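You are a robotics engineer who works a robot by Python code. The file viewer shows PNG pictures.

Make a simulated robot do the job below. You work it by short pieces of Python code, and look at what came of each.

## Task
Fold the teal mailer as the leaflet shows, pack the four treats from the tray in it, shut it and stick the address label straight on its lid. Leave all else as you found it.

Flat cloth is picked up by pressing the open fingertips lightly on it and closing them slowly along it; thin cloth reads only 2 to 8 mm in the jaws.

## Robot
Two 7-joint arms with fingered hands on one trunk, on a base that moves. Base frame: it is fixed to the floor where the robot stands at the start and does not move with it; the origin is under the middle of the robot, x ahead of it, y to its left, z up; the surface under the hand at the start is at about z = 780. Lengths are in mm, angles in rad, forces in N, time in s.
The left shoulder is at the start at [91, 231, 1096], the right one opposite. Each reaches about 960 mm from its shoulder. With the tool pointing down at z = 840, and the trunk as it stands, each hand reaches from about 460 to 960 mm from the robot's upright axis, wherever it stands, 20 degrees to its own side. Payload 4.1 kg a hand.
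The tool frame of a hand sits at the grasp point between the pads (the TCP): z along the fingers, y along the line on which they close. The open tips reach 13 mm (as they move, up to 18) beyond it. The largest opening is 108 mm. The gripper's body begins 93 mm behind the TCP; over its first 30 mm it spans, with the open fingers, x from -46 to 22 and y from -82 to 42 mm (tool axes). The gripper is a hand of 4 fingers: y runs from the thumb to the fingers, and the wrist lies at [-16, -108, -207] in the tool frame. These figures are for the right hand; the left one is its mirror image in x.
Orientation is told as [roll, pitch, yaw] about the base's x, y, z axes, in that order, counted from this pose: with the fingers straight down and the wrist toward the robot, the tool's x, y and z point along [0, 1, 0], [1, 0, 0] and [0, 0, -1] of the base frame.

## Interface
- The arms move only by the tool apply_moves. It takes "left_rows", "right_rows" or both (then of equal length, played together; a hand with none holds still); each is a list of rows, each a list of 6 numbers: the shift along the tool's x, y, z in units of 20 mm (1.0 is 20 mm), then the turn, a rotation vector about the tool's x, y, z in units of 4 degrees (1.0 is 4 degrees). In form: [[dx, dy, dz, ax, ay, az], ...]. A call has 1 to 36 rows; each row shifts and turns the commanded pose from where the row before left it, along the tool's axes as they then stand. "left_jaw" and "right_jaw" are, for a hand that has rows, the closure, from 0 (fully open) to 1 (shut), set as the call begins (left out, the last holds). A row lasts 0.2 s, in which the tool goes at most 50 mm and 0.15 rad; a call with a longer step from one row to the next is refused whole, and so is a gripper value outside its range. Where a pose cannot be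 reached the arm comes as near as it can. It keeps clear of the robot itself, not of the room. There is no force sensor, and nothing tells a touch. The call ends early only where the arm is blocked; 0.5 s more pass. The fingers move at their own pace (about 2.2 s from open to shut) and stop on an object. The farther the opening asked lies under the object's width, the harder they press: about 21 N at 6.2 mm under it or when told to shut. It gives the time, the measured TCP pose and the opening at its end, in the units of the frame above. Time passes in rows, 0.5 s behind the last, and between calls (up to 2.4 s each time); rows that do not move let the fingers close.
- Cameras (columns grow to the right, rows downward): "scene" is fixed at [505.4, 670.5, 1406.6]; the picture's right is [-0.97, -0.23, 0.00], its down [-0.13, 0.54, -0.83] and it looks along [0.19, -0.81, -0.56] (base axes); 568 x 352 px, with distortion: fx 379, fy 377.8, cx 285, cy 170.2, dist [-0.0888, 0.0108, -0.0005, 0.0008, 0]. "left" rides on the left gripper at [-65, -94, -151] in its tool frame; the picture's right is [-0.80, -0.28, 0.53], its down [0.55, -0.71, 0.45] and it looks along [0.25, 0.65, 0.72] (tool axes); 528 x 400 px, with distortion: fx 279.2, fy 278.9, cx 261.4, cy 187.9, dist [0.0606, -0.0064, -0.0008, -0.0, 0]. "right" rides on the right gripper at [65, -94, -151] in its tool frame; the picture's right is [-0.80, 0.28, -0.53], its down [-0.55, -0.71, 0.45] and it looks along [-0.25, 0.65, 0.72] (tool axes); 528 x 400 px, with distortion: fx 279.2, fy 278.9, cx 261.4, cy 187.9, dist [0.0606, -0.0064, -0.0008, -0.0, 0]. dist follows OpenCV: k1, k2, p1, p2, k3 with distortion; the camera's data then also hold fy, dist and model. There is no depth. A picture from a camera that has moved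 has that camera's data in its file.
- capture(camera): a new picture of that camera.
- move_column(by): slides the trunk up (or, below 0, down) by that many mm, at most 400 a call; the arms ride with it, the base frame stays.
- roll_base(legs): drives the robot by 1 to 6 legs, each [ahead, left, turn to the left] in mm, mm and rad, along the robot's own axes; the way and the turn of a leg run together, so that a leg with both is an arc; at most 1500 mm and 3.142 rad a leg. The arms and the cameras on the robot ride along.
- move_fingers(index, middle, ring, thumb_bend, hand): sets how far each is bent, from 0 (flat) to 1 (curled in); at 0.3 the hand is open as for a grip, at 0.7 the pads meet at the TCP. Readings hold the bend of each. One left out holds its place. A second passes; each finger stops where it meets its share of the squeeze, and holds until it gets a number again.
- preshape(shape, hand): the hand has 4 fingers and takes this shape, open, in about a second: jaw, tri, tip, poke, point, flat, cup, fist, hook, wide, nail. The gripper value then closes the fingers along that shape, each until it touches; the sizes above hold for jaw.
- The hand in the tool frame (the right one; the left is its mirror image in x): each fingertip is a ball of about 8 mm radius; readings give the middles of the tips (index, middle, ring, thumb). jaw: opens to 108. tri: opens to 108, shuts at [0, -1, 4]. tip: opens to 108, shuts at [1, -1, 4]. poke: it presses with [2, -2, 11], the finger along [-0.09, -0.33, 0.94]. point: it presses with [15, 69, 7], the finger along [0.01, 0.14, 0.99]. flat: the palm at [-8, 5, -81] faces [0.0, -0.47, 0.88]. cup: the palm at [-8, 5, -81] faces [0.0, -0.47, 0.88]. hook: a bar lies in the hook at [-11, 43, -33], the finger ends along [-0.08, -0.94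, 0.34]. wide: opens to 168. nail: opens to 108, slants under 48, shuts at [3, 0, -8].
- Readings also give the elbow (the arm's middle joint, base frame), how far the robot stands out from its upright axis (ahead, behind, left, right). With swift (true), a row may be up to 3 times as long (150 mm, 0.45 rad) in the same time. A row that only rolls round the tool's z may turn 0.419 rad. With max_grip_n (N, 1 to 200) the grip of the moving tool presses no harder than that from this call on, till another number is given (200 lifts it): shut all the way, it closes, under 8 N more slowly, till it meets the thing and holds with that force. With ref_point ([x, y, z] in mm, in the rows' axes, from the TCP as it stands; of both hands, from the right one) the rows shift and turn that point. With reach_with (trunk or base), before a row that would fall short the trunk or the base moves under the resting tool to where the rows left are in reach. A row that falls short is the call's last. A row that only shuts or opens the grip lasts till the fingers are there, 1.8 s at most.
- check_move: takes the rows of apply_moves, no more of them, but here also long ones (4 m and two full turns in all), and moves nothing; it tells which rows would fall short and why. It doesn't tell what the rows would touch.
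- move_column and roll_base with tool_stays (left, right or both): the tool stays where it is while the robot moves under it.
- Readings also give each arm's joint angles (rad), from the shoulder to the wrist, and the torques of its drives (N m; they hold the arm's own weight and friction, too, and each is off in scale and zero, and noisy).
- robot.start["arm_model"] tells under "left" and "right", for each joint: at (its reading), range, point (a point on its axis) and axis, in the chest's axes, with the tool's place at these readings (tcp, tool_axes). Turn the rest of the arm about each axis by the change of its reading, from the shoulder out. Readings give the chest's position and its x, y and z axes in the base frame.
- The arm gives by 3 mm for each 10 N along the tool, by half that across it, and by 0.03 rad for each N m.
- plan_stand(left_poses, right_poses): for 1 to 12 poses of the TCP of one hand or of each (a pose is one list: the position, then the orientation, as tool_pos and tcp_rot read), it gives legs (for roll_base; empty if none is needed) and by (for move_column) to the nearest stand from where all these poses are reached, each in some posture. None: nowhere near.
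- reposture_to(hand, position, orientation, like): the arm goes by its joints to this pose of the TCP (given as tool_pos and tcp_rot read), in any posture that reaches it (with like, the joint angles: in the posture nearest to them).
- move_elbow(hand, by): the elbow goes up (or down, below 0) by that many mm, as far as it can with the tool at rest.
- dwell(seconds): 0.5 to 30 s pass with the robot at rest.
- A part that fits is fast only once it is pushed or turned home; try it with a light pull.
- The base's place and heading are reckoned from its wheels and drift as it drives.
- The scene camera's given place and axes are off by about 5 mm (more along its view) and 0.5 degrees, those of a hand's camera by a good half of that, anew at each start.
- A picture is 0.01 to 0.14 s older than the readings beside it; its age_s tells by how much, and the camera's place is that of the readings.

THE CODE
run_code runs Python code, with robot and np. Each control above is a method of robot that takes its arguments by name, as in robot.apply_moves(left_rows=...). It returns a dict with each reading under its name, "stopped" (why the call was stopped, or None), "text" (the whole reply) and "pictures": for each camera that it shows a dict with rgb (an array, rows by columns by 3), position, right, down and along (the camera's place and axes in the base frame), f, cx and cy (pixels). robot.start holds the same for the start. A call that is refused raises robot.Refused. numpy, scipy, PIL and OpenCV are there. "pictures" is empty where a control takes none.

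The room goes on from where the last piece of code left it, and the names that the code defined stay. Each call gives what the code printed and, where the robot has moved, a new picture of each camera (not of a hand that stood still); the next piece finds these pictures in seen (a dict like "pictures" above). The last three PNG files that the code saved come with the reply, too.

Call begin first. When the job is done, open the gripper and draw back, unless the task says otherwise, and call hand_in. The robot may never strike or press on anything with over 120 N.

Request:
begin()

```text
The code runs in /workdir/runs/start0.
clock: 0.0
left_tool_pos: [559.5, -93.6, 1075.8]
left_tcp_rot: [0.005, 0.002, 0.001]
left_grip_width: 107.6
left_shape: jaw
left_bend: [0.3, 0.3, 0.3, 0.3]
left_fingertips: [[-9.4, 61.4, 4.1], [9.8, 62.1, 3.3], [28.7, 62.0, -0.4], [7.2, -61.0, 1.9]]
left_joint angles: [1.913, 0.552, -1.147, 1.564, -1.82, 1.667, -1.751]
left_joint torques: [19.09, 11.97, 9.82, -1.57, 0.1, -0.5, 0.07]
left_elbow: [438.8, 253.1, 1246.5]
right_tool_pos: [441.5, -510.6, 1048.4]
right_tcp_rot: [0.003, 0.003, 0.0]
right_grip_width: 107.8
right_shape: jaw
right_bend: [0.3, 0.3, 0.3, 0.3]
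right_fingertips: [[9.0, 60.9, 3.0], [-9.6, 62.1, 4.0], [-27.7, 61.8, 0.8], [-7.4, -61.3, 2.9]]
right_joint angles: [0.358, 2.566, -0.845, 2.005, -0.328, 0.483, 2.546]
right_joint torques: [5.32, 15.23, 6.58, -4.98, 1.0, -0.66, -0.09]
right_elbow: [17.6, -467.9, 1373.3]
trunk travel left (down, up): [-575.0, 365.0]
robot x, y, heading: [-1.0, 1.1, 0.002]
stands out: [641.0, 289.0, 321.0, 639.0]
chest position: [3.7, -2.0, 1068.4]
chest axes: [[1.0, 0.0, -0.003], [0.0, 1.0, 0.0019], [0.003, -0.0019, 1.0]]
at 0 s; pictures: scene, right, left
```

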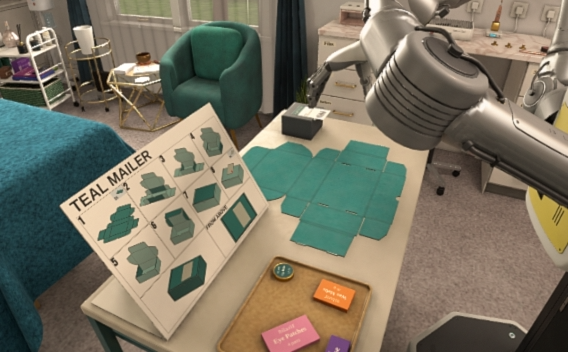

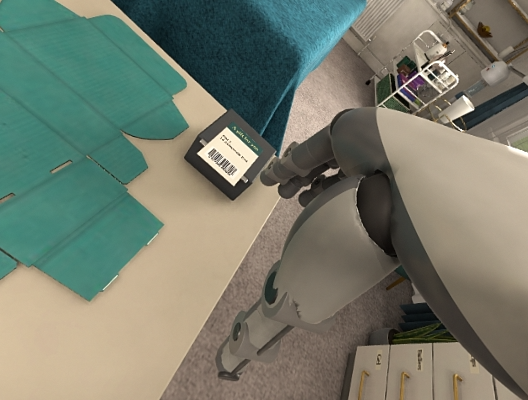

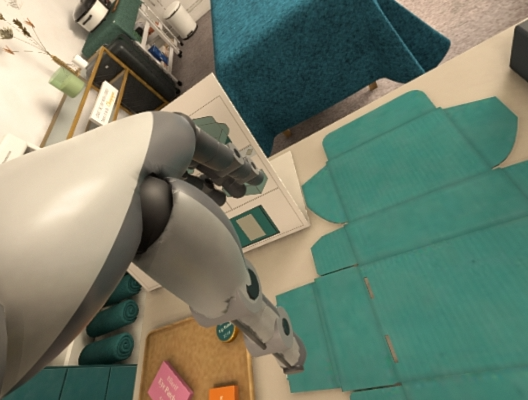

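```python
import numpy as np, cv2
from PIL import Image
print(robot.start.keys())
print({k:v for k,v in robot.start.items() if k not in ('pictures','text')})
for k,p in robot.start['pictures'].items():
    print(k,{a:b for a,b in p.items() if a!='rgb'})
im=Image.fromarray(robot.start['pictures']['scene']['rgb'])
im.crop((50,90,290,345)).resize((1200,1275),Image.LANCZOS).save('leaf.png')
im.crop((220,90,430,270)).resize((1260,1080),Image.LANCZOS).save('mailer.png')
print([m for m in dir(robot) if not m.startswith('_')])
```

```text
dict_keys(['stopped', 'text', 'clock', 'left_tool_pos', 'left_tcp_rot', 'left_grip_width', 'left_shape', 'left_bend', 'left_fingertips', 'left_joint angles', 'left_joint torques', 'left_elbow', 'right_tool_pos', 'right_tcp_rot', 'right_grip_width', 'right_shape', 'right_bend', 'right_fingertips', 'right_joint angles', 'right_joint torques', 'right_elbow', 'trunk travel left (down, up)', 'robot x, y, heading', 'stands out', 'chest position', 'chest axes', 'pictures', 'arm_model'])
{'stopped': None, 'clock': 0.0, 'left_tool_pos': [559.5, -93.6, 1075.8], 'left_tcp_rot': [0.005, 0.002, 0.001], 'left_grip_width': 107.6, 'left_shape': 'jaw', 'left_bend': [0.3, 0.3, 0.3, 0.3], 'left_fingertips': [[-9.4, 61.4, 4.1], [9.8, 62.1, 3.3], [28.7, 62.0, -0.4], [7.2, -61.0, 1.9]], 'left_joint angles': [1.913, 0.552, -1.147, 1.564, -1.82, 1.667, -1.751], 'left_joint torques': [19.09, 11.97, 9.82, -1.57, 0.1, -0.5, 0.07], 'left_elbow': [438.8, 253.1, 1246.5], 'right_tool_pos': [441.5, -510.6, 1048.4], 'right_tcp_rot': [0.003, 0.003, 0.0], 'right_grip_width': 107.8, 'right_shape': 'jaw', 'right_bend': [0.3, 0.3, 0.3, 0.3], 'right_fingertips': [[9.0, 60.9, 3.0], [-9.6, 62.1, 4.0], [-27.7, 61.8, 0.8], [-7.4, -61.3, 2.9]], 'right_joint angles': [0.358, 2.566, -0.845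, 2.005, -0.328, 0.483, 2.546], 'right_joint torques': [5.32, 15.23, 6.58, -4.98, 1.0, -0.66, -0.09], 'right_elbow': [17.6, -467.9, 1373.3], 'trunk travel left (down, up)': [-575.0, 365.0], 'robot x, y, heading': [-1.0, 1.1, 0.002], 'stands out': [641.0, 289.0, 321.0, 639.0], 'chest position': [3.7, -2.0, 1068.4], 'chest axes': [[1.0, 0.0, -0.003], [0.0, 1.0, 0.0019], [0.003, -0.0019, 1.0]], 'arm_model': {'left': {'at': [1.91236, 0.5517, -1.14755, 1.56294, -1.82003, 1.66696, -1.74987], 'range': [[-1.15192, 2.96706], [-0.40143, 2.56563], [-2.56563, 2.56563], [0.03491, 2.51327], [-2.86234, 2.86234], [-2.00713, 2.00713], [-3.00197, 3.00197]], 'point': [[66.7, 167.7, 0.2], [87.1, 232.8, 27.9], [191.8, 249.2, 72.2], [438.5, 256.6, 181.5], [476.0, 157.9, 213.3], [443.6, -73.6, 216.4], [476.9, -73.7, 172.6]], 'axis': [[0.0009, -0.9559, -0.2937], [-0.3378, -0.2767, 0.8997], [-0.9113, -0.1428, -0.3861], [0.4046, -0.1381, -0.904], [-0.0829, 0.9789, -0.1866], [0.7828, 0.1799, 0.5957], [-0.6059, 0.0023, 0.7955]], 'slides': [False, False, False, False, False, False, False], 'tcp': [552.8, -90.4, 10.0], 'tool_axes': [[0.0, 1.0, -0.0029], [1.0, 0.0001, 0.0051], [0.0051, -0.0029, -1.0]]}, 'right': {'at': [0.35762, 2.56546, -0.84404, 2.00626, -0.32742, 0.48346, 2.54661], 'range': [[-1.15192, 2.96706], [-0.40143, 2.56563], [-2.56563, 2.56563], [0.03491, 2.51327], [-2.86234, 2.86234], [-2.00713, 2.00713], [-3.00197, 3.00197]], 'point': [[66.7, -163.6, 0.8], [74.3, -236.8, 2.3], [48.3, -300.5, 94.2], [13.6, -466.6, 304.1], [107.1, -517.5, 275.3], [325.3, -522.3, 191.6], [358.6, -522.5, 147.9]], 'axis': [[-0.0009, -0.9548, 0.2974], [-0.9357, -0.1041, -0.337], [-0.2265, -0.5552, 0.8003], [0.5196, 0.626, 0.5814], [0.8425, -0.2623, -0.4706], [0.4463, 0.8289, 0.3371], [0.6057, -0.0025, -0.7957]],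 'slides': [False, False, False, False, False, False, False], 'tcp': [434.5, -506.8, -14.8], 'tool_axes': [[0.0004, 1.0, -0.0029], [1.0, -0.0004, 0.0048], [0.0048, -0.0029, -1.0]]}}}
scene {'position': array([ 505.4,  670.5, 1406.6]), 'right': array([-0.9733, -0.2294,  0.    ]), 'down': array([-0.1281,  0.5433, -0.8297]), 'along': array([ 0.1903, -0.8076, -0.5582]), 'f': 379.0, 'cx': 285.0, 'cy': 170.2, 'fy': 377.8, 'dist': array([-0.0888,  0.0108, -0.0005,  0.0008,  0.    ]), 'model': 'radial', 'age_s': 0.109}
right {'position': array([ 348. , -445.1, 1200.8]), 'right': array([ 0.2838, -0.7978,  0.532 ]), 'down': array([-0.7062, -0.5492, -0.4469]), 'along': array([ 0.6486, -0.2489, -0.7192]), 'f': 279.2, 'cx': 261.4, 'cy': 187.9, 'fy': 278.9, 'dist': array([ 0.0606, -0.0064, -0.0008, -0.    ,  0.    ]), 'model': 'radial', 'age_s': 0.118}
left {'position': array([ 465.8, -161.2, 1224.2]), 'right': array([-0.2844, -0.7968, -0.5332]), 'down': array([-0.706 ,  0.5503, -0.4458]), 'along': array([ 0.6486,  0.2496, -0.719 ]), 'f': 279.2, 'cx': 261.4, 'cy': 187.9, 'fy': 278.9, 'dist': array([ 0.0606, -0.0064, -0.0008, -0.    ,  0.    ]), 'model': 'radial', 'age_s': 0.12}
['Refused', 'start']
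at 0 s; pictures: leaf.png, mailer.png
```

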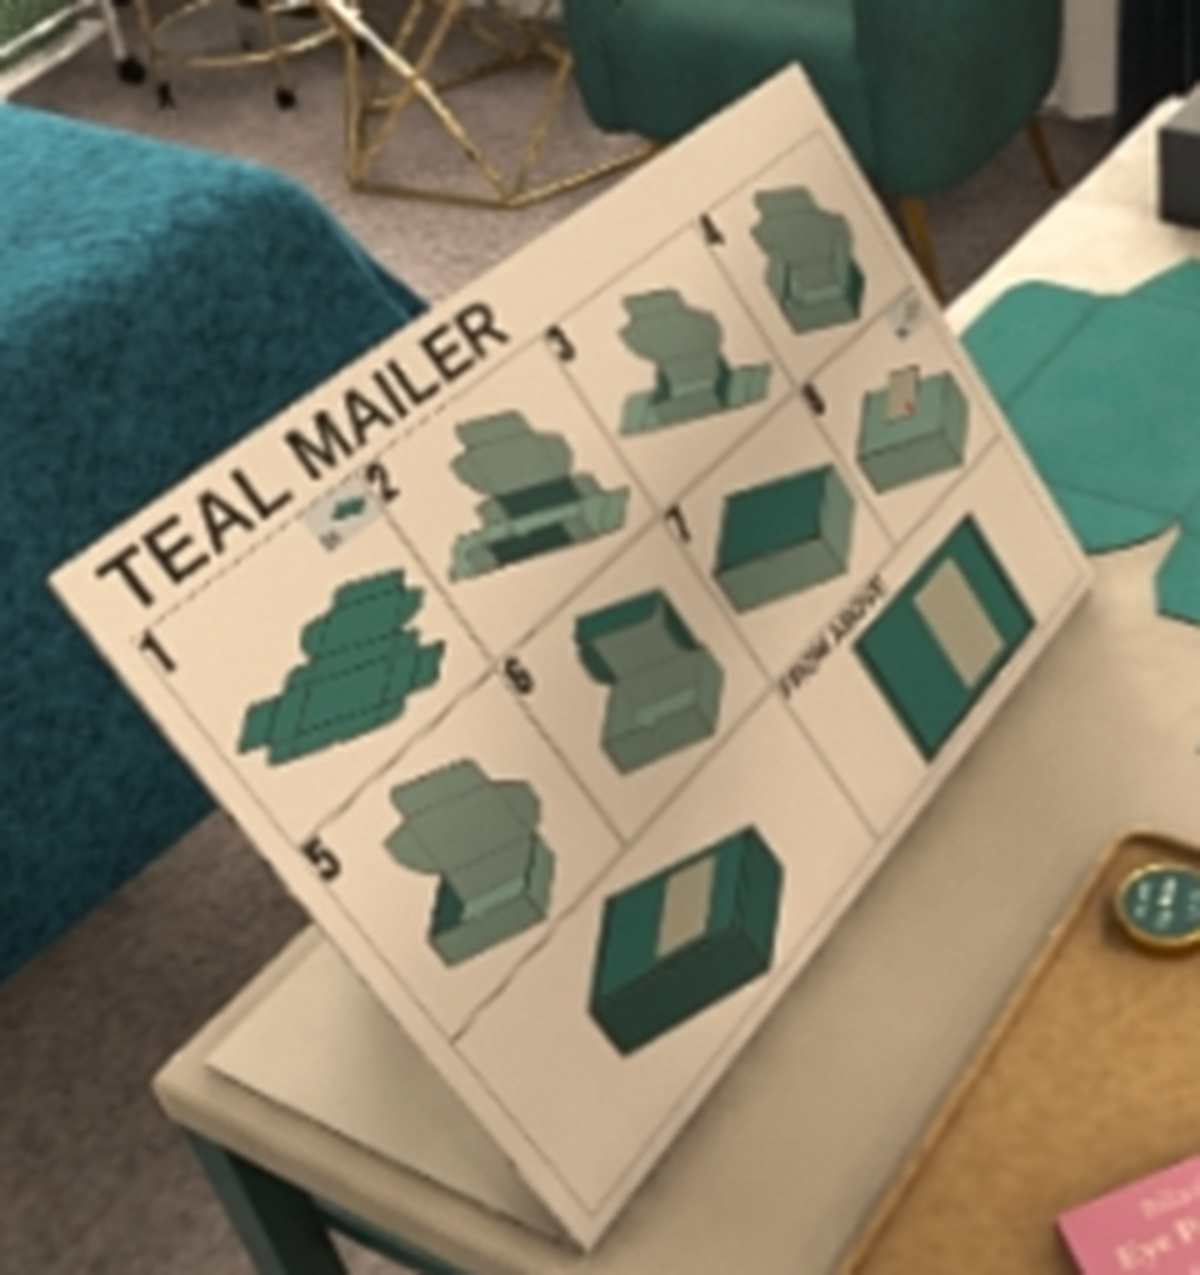

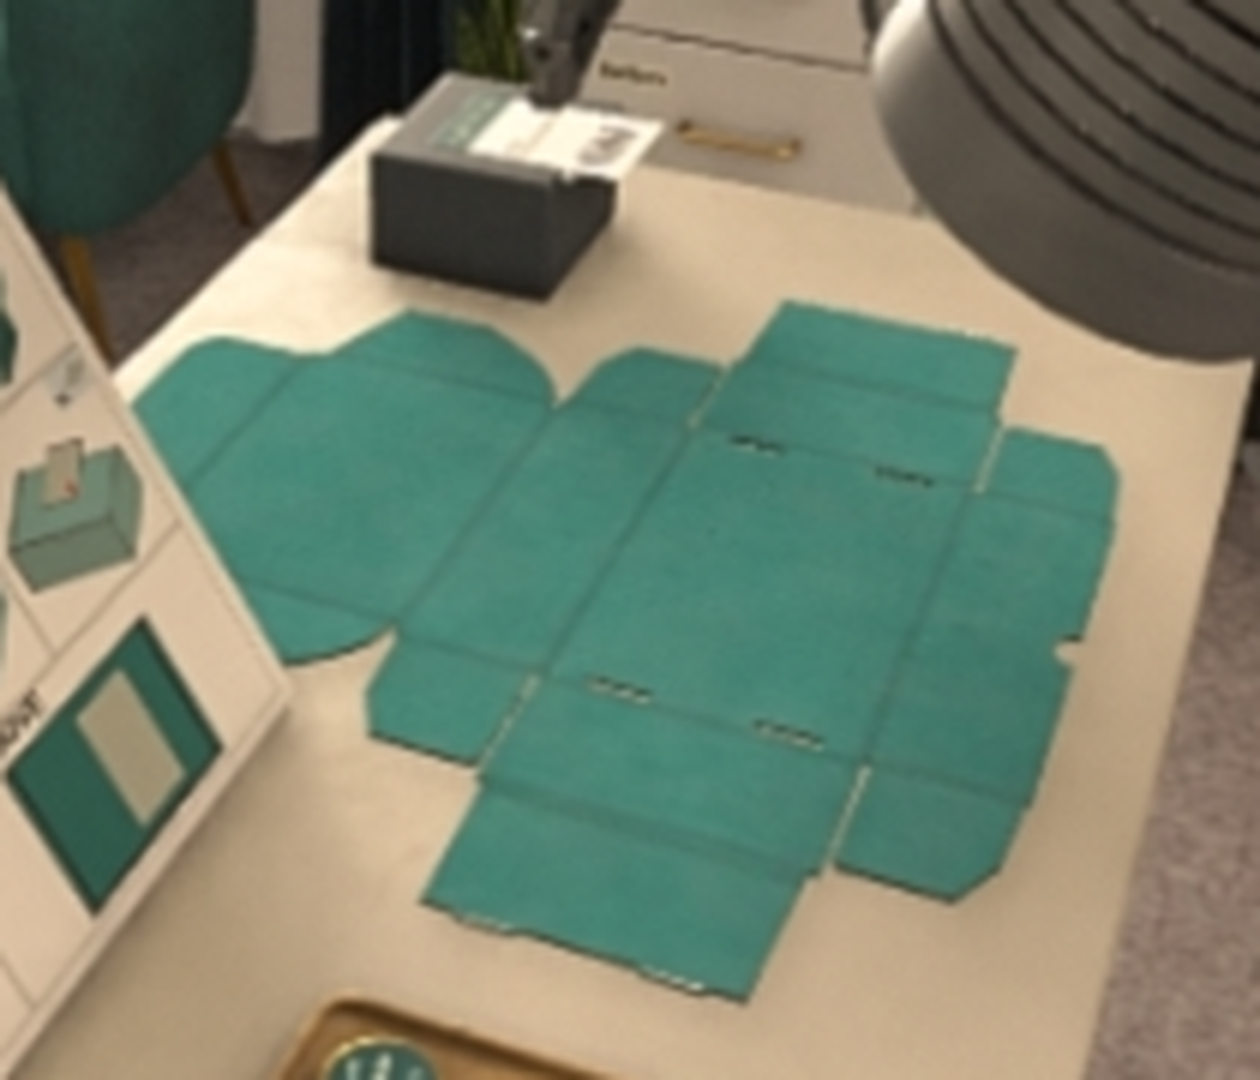

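```python
from scipy.spatial.transform import Rotation as Rot, Slerp
from PIL import ImageDraw
R0=np.array([[0,1,0],[1,0,0],[0,0,-1.]]).T
def rpy2R(r): return Rot.from_euler('xyz',r).as_matrix()@R0
def R2rpy(R): return Rot.from_matrix(R@R0.T).as_euler('xyz')
def K_(p): return np.array([[p['f'],0,p['cx']],[0,p.get('fy',p['f']),p['cy']],[0,0,1.]])
def camR(p): return np.array([p['right'],p['down'],p['along']]).T
def ray(p,u,v):
    n=cv2.undistortPoints(np.array([[[u,v]]],float),K_(p),np.array(p['dist'],float))[0,0]
    d=camR(p)@np.array([n[0],n[1],1.]); return np.array(p['position'],float),d/np.linalg.norm(d)
def onz(p,u,v,z=780):
    o,d=ray(p,u,v); return o+d*(z-o[2])/d[2]
def onplane(p,u,v,P,n):
    o,d=ray(p,u,v); return o+d*np.dot(np.array(P)-o,n)/np.dot(d,n)
def proj(p,X):
    X=np.atleast_2d(np.array(X,float)); Xc=(X-np.array(p['position']))@camR(p)
    x=Xc[:,0]/Xc[:,2]; y=Xc[:,1]/Xc[:,2]; k1,k2,p1,p2,k3=p['dist']; r2=x*x+y*y
    s=1+k1*r2+k2*r2*r2+k3*r2**3
    xd=x*s+2*p1*x*y+p2*(r2+2*x*x); yd=y*s+p1*(r2+2*y*y)+2*p2*x*y
    uv=np.stack([p['f']*xd+p['cx'],p.get('fy',p['f'])*yd+p['cy']],1)
    uv[(Xc[:,2]<=1)|(r2>4)]=-1e4
    return uv
def tri(obs):
    A=np.zeros((3,3));b=np.zeros(3);rs=[]
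    for p,u,v in obs:
        o,d=ray(p,u,v);M=np.eye(3)-np.outer(d,d);A+=M;b+=M@o;rs.append((o,M))
    X=np.linalg.solve(A,b); return X,[round(float(np.linalg.norm(M@(X-o))),1) for o,M in rs]
def ortho(p,x0,x1,y0,y1,z=780,s=2,grid=50,name=None):
    # top view: up = +x, left = +y
    xs=np.arange(x1,x0,-1/s); ys=np.arange(y1,y0,-1/s)
    Y,X=np.meshgrid(ys,xs)
    uv=proj(p,np.stack([X.ravel(),Y.ravel(),np.full(X.size,z)],1)).astype(np.float32)
    im=cv2.remap(p['rgb'],uv[:,0].reshape(X.shape),uv[:,1].reshape(X.shape),cv2.INTER_CUBIC)
    im=Image.fromarray(im)
    if grid:
        d=ImageDraw.Draw(im)
        for x in np.arange(np.ceil(x0/grid)*grid,x1,grid):
            d.text((2,(x1-x)*s-5),str(int(x)),fill=(255,0,0))
            for y in np.arange(np.ceil(y0/grid)*grid,y1,grid):
                u,v=(y1-y)*s,(x1-x)*s
                d.line([u-3,v,u+3,v],fill=(255,0,0));d.line([u,v-3,u,v+3],fill=(255,0,0))
        for y in np.arange(np.ceil(y0/grid)*grid,y1,grid): d.text(((y1-y)*s-8,2),str(int(y)),fill=(255,0,0))
    if name: im.save(name)
    return im
P0=robot.start['pictures']
ortho(P0['scene'],250,950,-600,600,s=1.2,name='o_scene.png')
ortho(P0['left'],350,950,-550,300,s=1.5,name='o_left.png')
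ortho(P0['right'],350,950,-650,100,s=1.5,name='o_right.png')
print(onz(P0['scene'],167,340),onz(P0['scene'],268,206))
```

```text
[800.12341462 349.38121133 780.        ] [723.66903413 -63.17279881 780.        ]
at 0 s; pictures: o_scene.png, o_left.png, o_right.png
```

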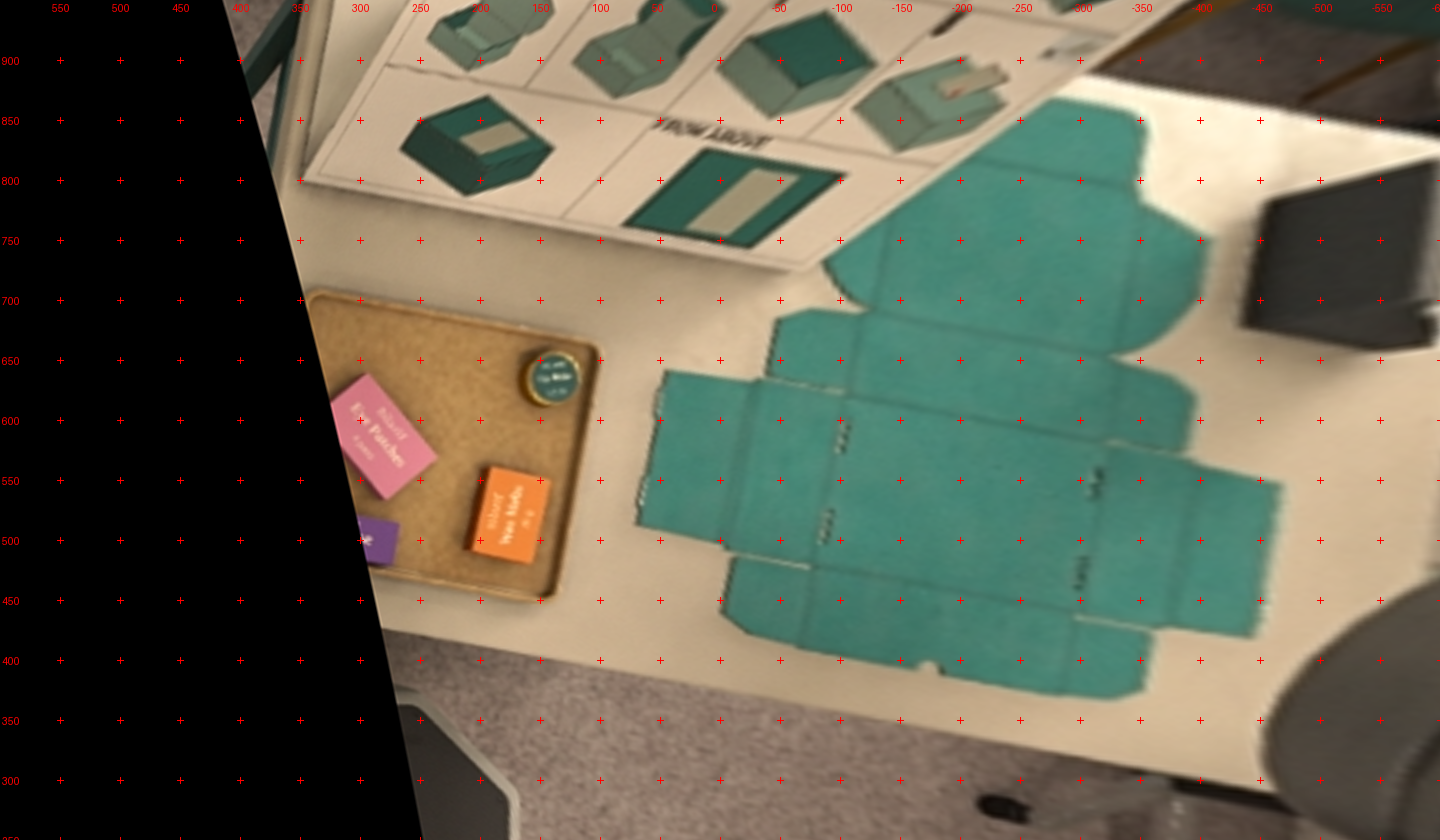

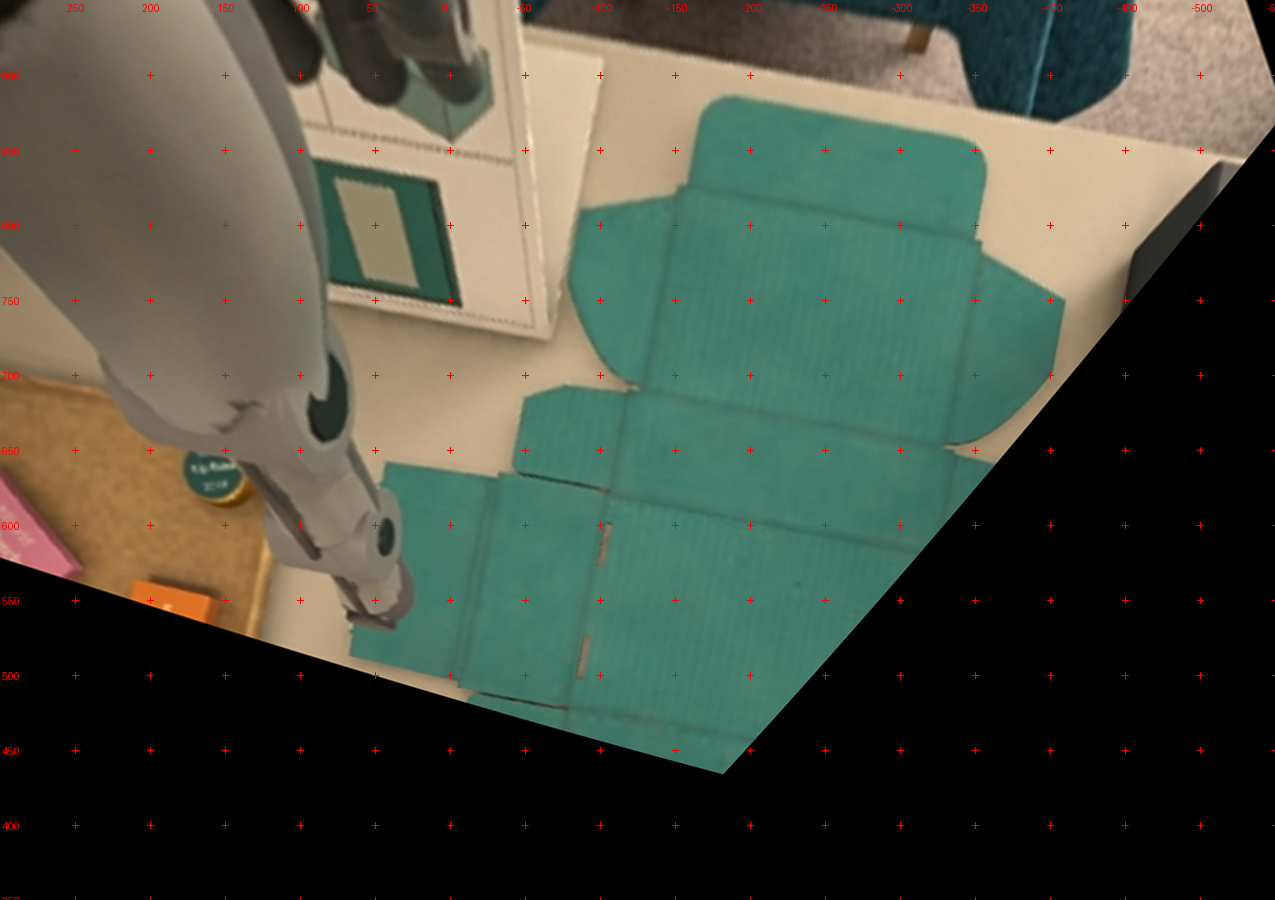

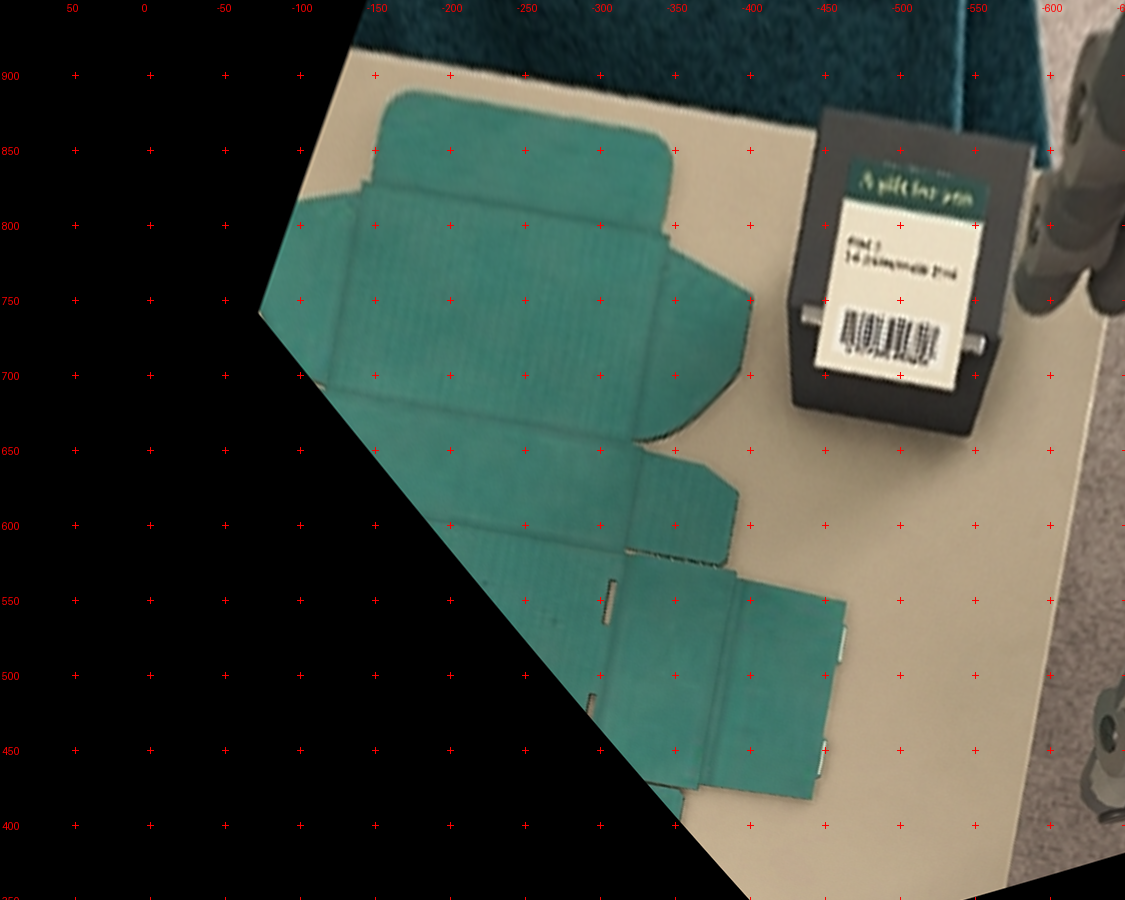

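```python
X,e=tri([(P0['scene'],209.3,102.3),(P0['left'],214,72)]);print(X,e)
X2,e=tri([(P0['scene'],268.5,205.5),(P0['left'],311,226)]);print(X2,e)
last=dict(robot.start)
cmd={h:(np.array(last[h+'_tool_pos']),rpy2R(last[h+'_tcp_rot'])) for h in ('left','right')}
def meas(h): return np.array(last[h+'_tool_pos']),rpy2R(last[h+'_tcp_rot'])
def sync(h=None):
    for k in ([h] if h else ['left','right']): cmd[k]=meas(k)
def upd(r):
    global last
    last.update({k:v for k,v in r.items() if k!='pictures'})
    return r
def show(hs=('left','right')):
    for h in hs:
        p,R=meas(h); dp=p-cmd[h][0]; dr=Rot.from_matrix(R@cmd[h][1].T).as_rotvec()
        print(h,'pos',p.round(1),'rpy',np.round(last[h+'_tcp_rot'],3),'err',dp.round(1),np.degrees(dr).round(1),'w',last[h+'_grip_width'],'elb',last[h+'_elbow'])
    print('t',last['clock'],'stopped',last['stopped'])
def seg(pa,Ra,pb,Rb,n):
    sl=Slerp([0,1],Rot.from_matrix([Ra,Rb]))
    return [(pa+(pb-pa)*t,sl(t).as_matrix()) for t in np.arange(1,n+1)/n]
def nsteps(pa,Ra,pb,Rb,v,w):
    return int(max(1,np.ceil(np.linalg.norm(pb-pa)/v),np.ceil(Rot.from_matrix(Rb@Ra.T).magnitude()/w)))
def torows(start,poses):
    p,R=start;rows=[]
    for q,S in poses:
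        rows.append([float(a) for a in list(R.T@(q-p)/20)+list(np.degrees(Rot.from_matrix(R.T@S).as_rotvec())/4)])
        p,R=q,S
    return rows
def play(L=None,Rr=None,**kw):
    # L, Rr: lists of poses (dense)
    n=max(len(L or []),len(Rr or []))
    tr={}
    if L: tr['left']=list(L)+[L[-1]]*(n-len(L))
    if Rr: tr['right']=list(Rr)+[Rr[-1]]*(n-len(Rr))
    for i in range(0,n,36):
        a=dict(kw) if i==0 else {k:v for k,v in kw.items() if 'jaw' not in k}
        for h in tr: a[h+'_rows']=torows(cmd[h],tr[h][i:i+36])
        r=upd(robot.apply_moves(**a))
        for h in tr: cmd[h]=tr[h][i:i+36][-1]
        if r['stopped']:
            print('STOPPED',r['stopped']); 
            for h in tr: sync(h)
            return r
    return r
def path(h,wps,v=40,w=0.12):
    p,R=cmd[h];out=[]
    for q,S in wps:
        q=np.array(q,float); S=R if S is None else S
        out+=seg(p,R,q,S,nsteps(p,R,q,S,v,w)); p,R=q,S
    return out
def go(h,wps,v=40,w=0.12,jaw=None,**kw):
    if jaw is not None: kw[h+'_jaw']=jaw
    P=path(h,wps,v,w)
    return play(P,None,**kw) if h=='left' else play(None,P,**kw)
def go2(Lw,Rw,v=40,w=0.12,**kw):
    pl,Rl=cmd['left'];pr,Rr=cmd['right'];A=[];B=[]
    for (q,S),(q2,S2) in zip(Lw,Rw):
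        q=np.array(q,float);q2=np.array(q2,float);S=Rl if S is None else S;S2=Rr if S2 is None else S2
        n=max(nsteps(pl,Rl,q,S,v,w),nsteps(pr,Rr,q2,S2,v,w))
        A+=seg(pl,Rl,q,S,n);B+=seg(pr,Rr,q2,S2,n);pl,Rl,pr,Rr=q,S,q2,S2
    return play(A,B,**kw)
def chk(h,wps,start=None):
    p,R=cmd[h];P=[]
    for q,S in wps:
        S=R if S is None else S; P.append((np.array(q,float),S));R=S
    r=robot.check_move(**{h+'_rows':torows(cmd[h],P)}); return r['text']
CAM={}
for h in ('left','right'):
    p,R=meas(h);c=P0[h]
    CAM[h]=(R.T@(c['position']-p),R.T@camR(c)); print(CAM[h])
def lookpose(h,cpos,target,downhint=(0,0,-1)):
    a=np.array(target,float)-cpos;a/=np.linalg.norm(a)
    d=np.array(downhint,float);d-=a*(a@d);d/=np.linalg.norm(d);r=np.cross(d,a)
    R=np.array([r,d,a]).T@CAM[h][1].T
    return np.array(cpos)-R@CAM[h][0],R
def cap(c):
    r=upd(robot.capture(camera=c)); return r['pictures'][c]
def up(p,name,box=None,s=3):
    im=Image.fromarray(p['rgb'])
    if box: im=im.crop(box)
    im.resize((int(im.width*s),int(im.height*s)),Image.BICUBIC).save(name)
```

```text
[ 870.3926322   -96.80315237 1041.67200593] [0.7, 0.7]
[722.97432807 -67.56201186 777.78125632] [0.7, 0.7]
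(array([ -66.76436464,  -94.06416541, -148.5478455 ]), array([[-0.79917408,  0.5487628 ,  0.24535967],
       [-0.28412969, -0.70455634,  0.65028598],
       [ 0.5297801 ,  0.44995943,  0.71893664]]))
(array([  65.95606101,  -93.95677856, -151.92163038]), array([[-0.79619787, -0.55054458, -0.25105063],
       [ 0.28220273, -0.70485612,  0.65075468],
       [-0.53524   ,  0.44736697,  0.71650104]]))
at 0 s; pictures: none, as the robot has not moved
```

```python
LC=np.array([835,126,911.]);Ln=np.array([-0.852,0.156,0.5]);Lu=np.array([0.492,-0.09,0.866]);Lr=np.cross(Lu,Ln)
print(Lr)
c=LC+330*Ln+30*Lu-120*Lr
p,R=lookpose('left',c,LC+30*Lu-120*Lr)
print(p,R2rpy(R),R)
print(chk('left',[(p,R)]))
print((p-LC)@Ln,(p+R@[10,62,10]-LC)@Ln, p+R@[7,-62,10], p+R@[16,-108,-207])
```

```text
[-1.80096e-01 -9.83832e-01  7.20000e-05]
[729.20924204 268.79765894 977.58763837] [-0.67363145 -0.28907736  0.11985414] [[ 0.08309399  0.95162617  0.29577059]
 [ 0.79724545  0.11461175 -0.59274253]
 [-0.59792665  0.28508411 -0.74911708]]
every row is in reach
left fingertips at the last pose, as now bent (base frame): [[787.0, 266.0, 995.0], [790.0, 281.0, 984.0], [790.0, 298.0, 976.0], [672.0, 266.0, 952.0]]
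145.70397976153453 95.73729108069153 [673.74778352 261.34502315 948.2357664 ] [ 566.53860878  391.87322035 1092.29896323]
at 0 s; pictures: scene
```

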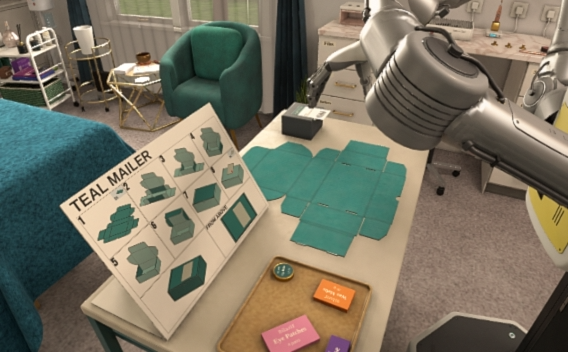

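```python
r=go('left',[((600,200,1060),R),(p,R)]);show()
def leafview(pic,name,s=3,box=(-215,215,-155,155)):
    a=np.arange(box[0],box[1],1/s);b=np.arange(box[3],box[2],-1/s)
    A,B=np.meshgrid(a,b)
    X=LC+A.reshape(-1,1)*Lr+B.reshape(-1,1)*Lu
    uv=proj(pic,X).astype(np.float32)
    im=cv2.remap(pic['rgb'],uv[:,0].reshape(A.shape),uv[:,1].reshape(A.shape),cv2.INTER_CUBIC)
    Image.fromarray(im).save(name)
leafview(cap('left'),'leaf.png')
```

```text
left pos [728.1 269.5 974.1] rpy [-0.683 -0.292  0.122] err [-1.1  0.7 -3.5] [-0.5 -0.2 -0. ] w 107.6 elb [278.8, 567.1, 1085.7]
right pos [ 441.1 -510.1 1047.9] rpy [0.003 0.003 0.   ] err [-0.4  0.5 -0.5] [0. 0. 0.] w 107.8 elb [17.9, -469.1, 1369.5]
t 3.8 stopped None
at 4 s; pictures: scene, left, leaf.png
```

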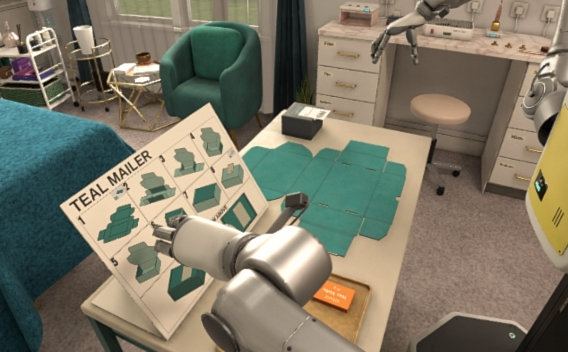

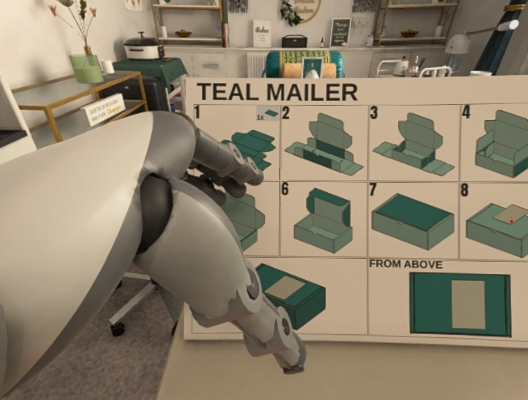

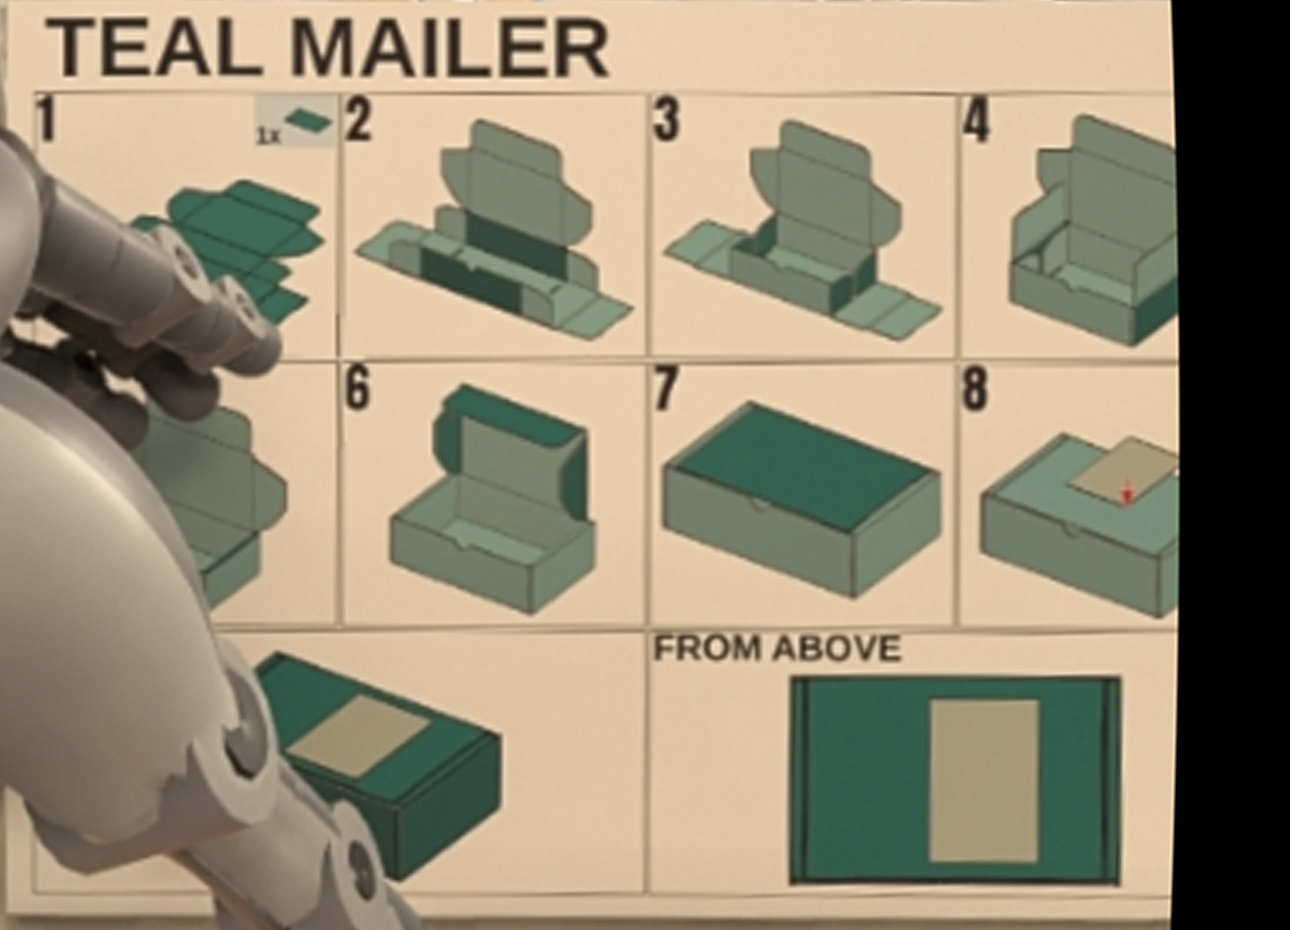

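```python
def lv(a,b,d,name,box,s=5):
    c=LC+d*Ln+b*Lu+a*Lr
    p,R=lookpose('left',c,LC+b*Lu+a*Lr)
    go('left',[(p,R)]);show(['left'])
    pic=cap('left');leafview(pic,name,s,box);return pic
pa=lv(10,10,290,'leafA.png',(-10,215,-155,130))
pb=lv(-250,20,290,'leafB.png',(-215,10,-155,130))
```

```text
left pos [729.3 135.5 938.4] rpy [-0.681 -0.29   0.123] err [-0.7 -1.  -1.9] [-0.4 -0.1  0.1] w 107.6 elb [349.5, 521.0, 1059.8]
t 5.2 stopped None
left pos [780.6 391.3 946.8] rpy [-0.681 -0.288  0.12 ] err [-1.2 -0.1 -2.1] [-0.4  0.  -0.1] w 107.6 elb [334.2, 489.6, 1243.1]
t 8.1 stopped None
at 8 s; pictures: scene, left, leafA.png, leafB.png
```

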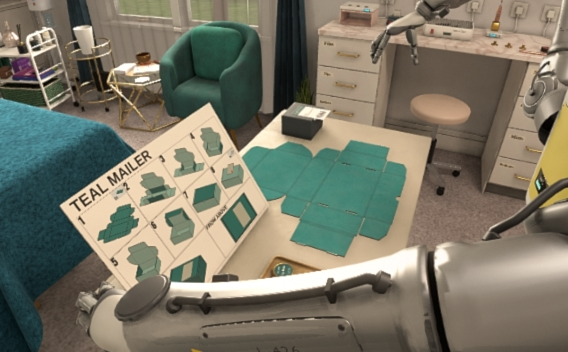

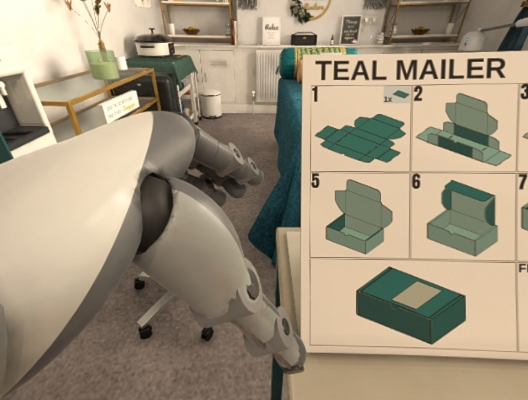

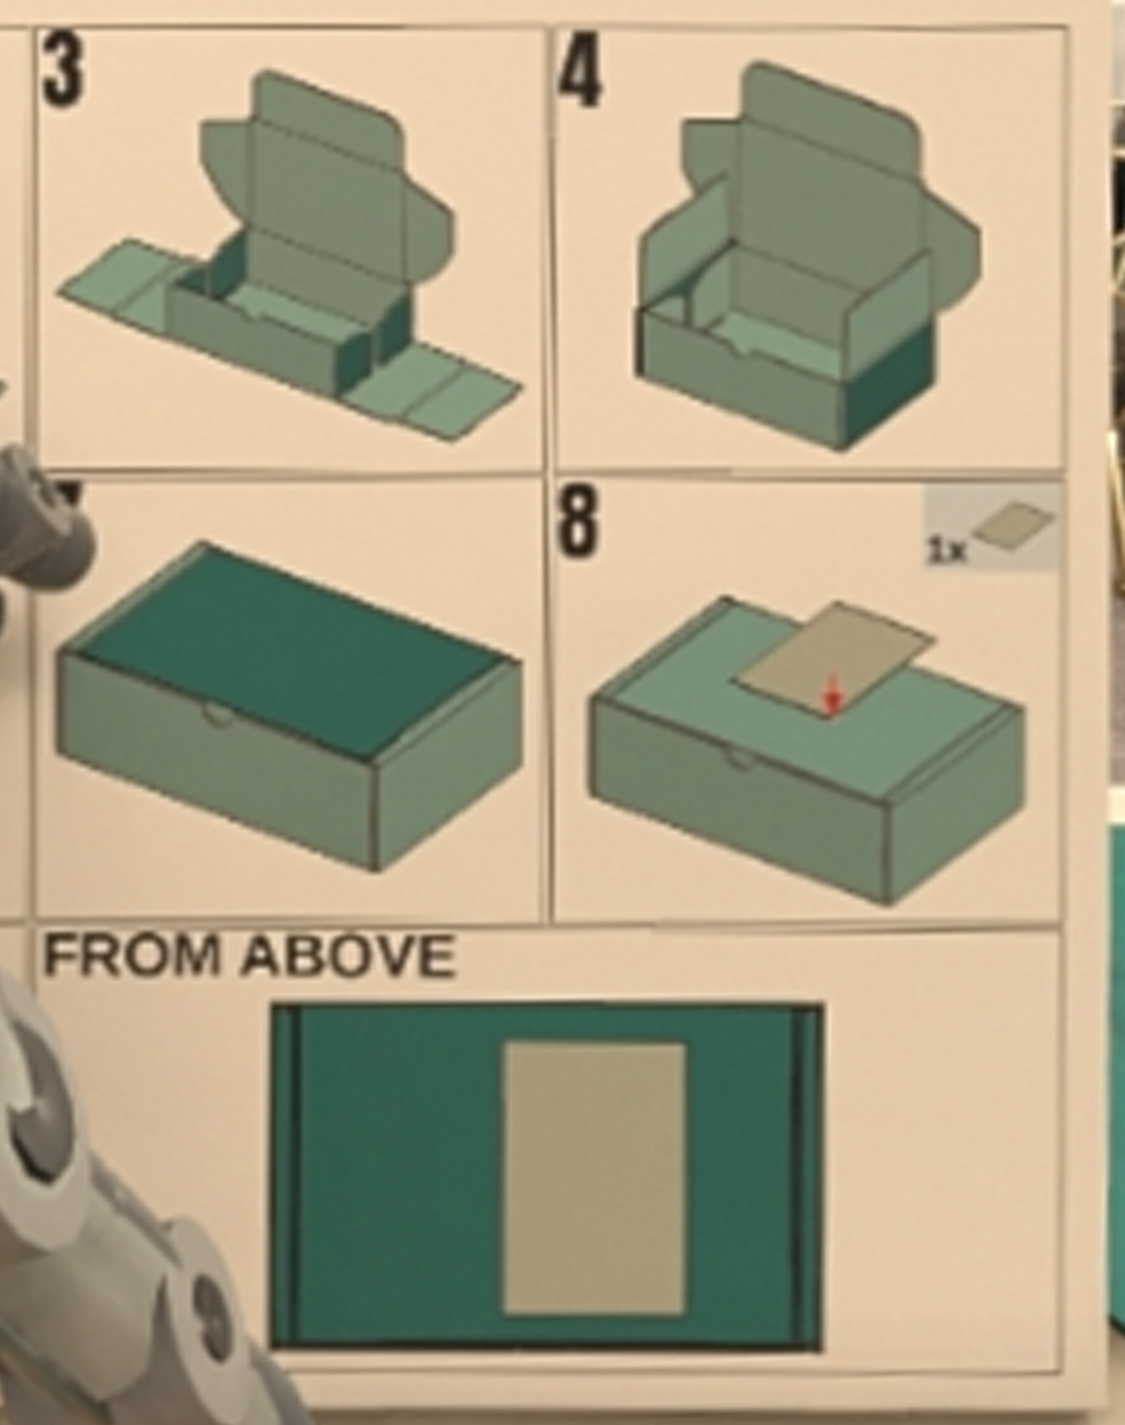

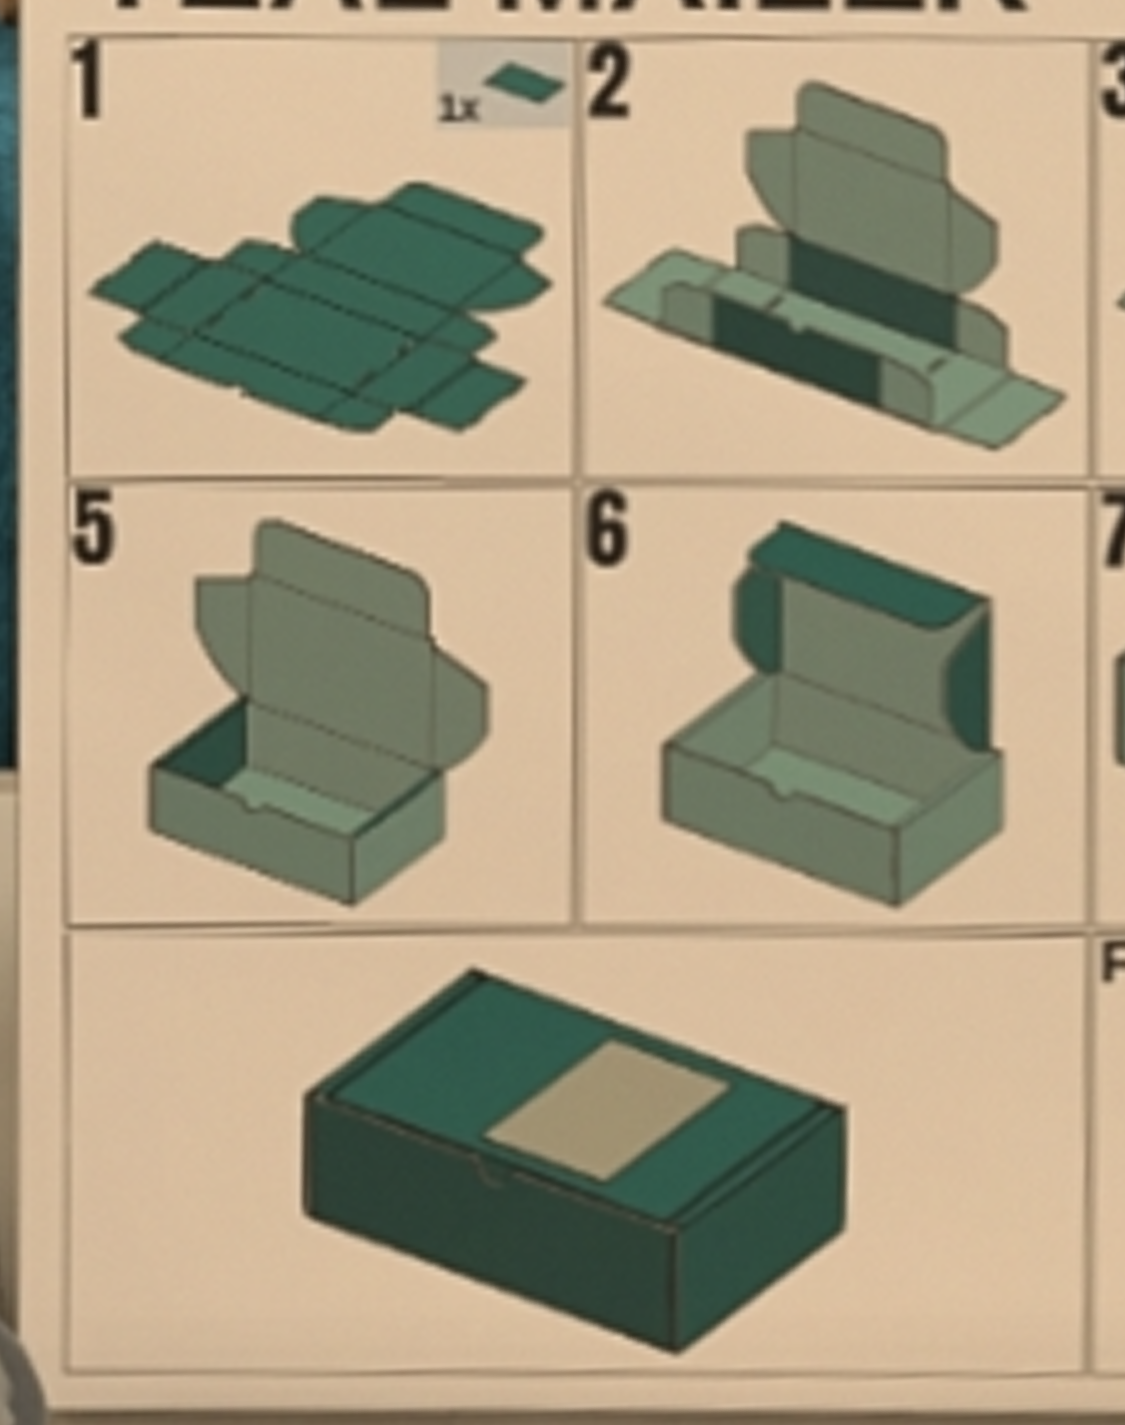

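```python
import time
Rl=rpy2R([0,0,0])
go('left',[((680,370,1000),None),((540,330,1000),rpy2R([0,0,0]))]);show()
pt=cap('left')
ortho(pt,380,800,50,480,z=800,s=2.5,name='tray.png')
```

```text
left pos [671.2 368.9 994.4] rpy [-0.648 -0.284  0.112] err [131.2  38.9  -5.6] [-35.9 -17.7   0.9] w 107.8 elb [226.1, 528.1, 1298.4]
right pos [ 441.5 -509.9 1047.9] rpy [0.003 0.003 0.   ] err [ 0.   0.7 -0.5] [0. 0. 0.] w 107.8 elb [18.6, -469.6, 1371.8]
t 9.5 stopped None
at 10 s; pictures: scene, left, tray.png
```

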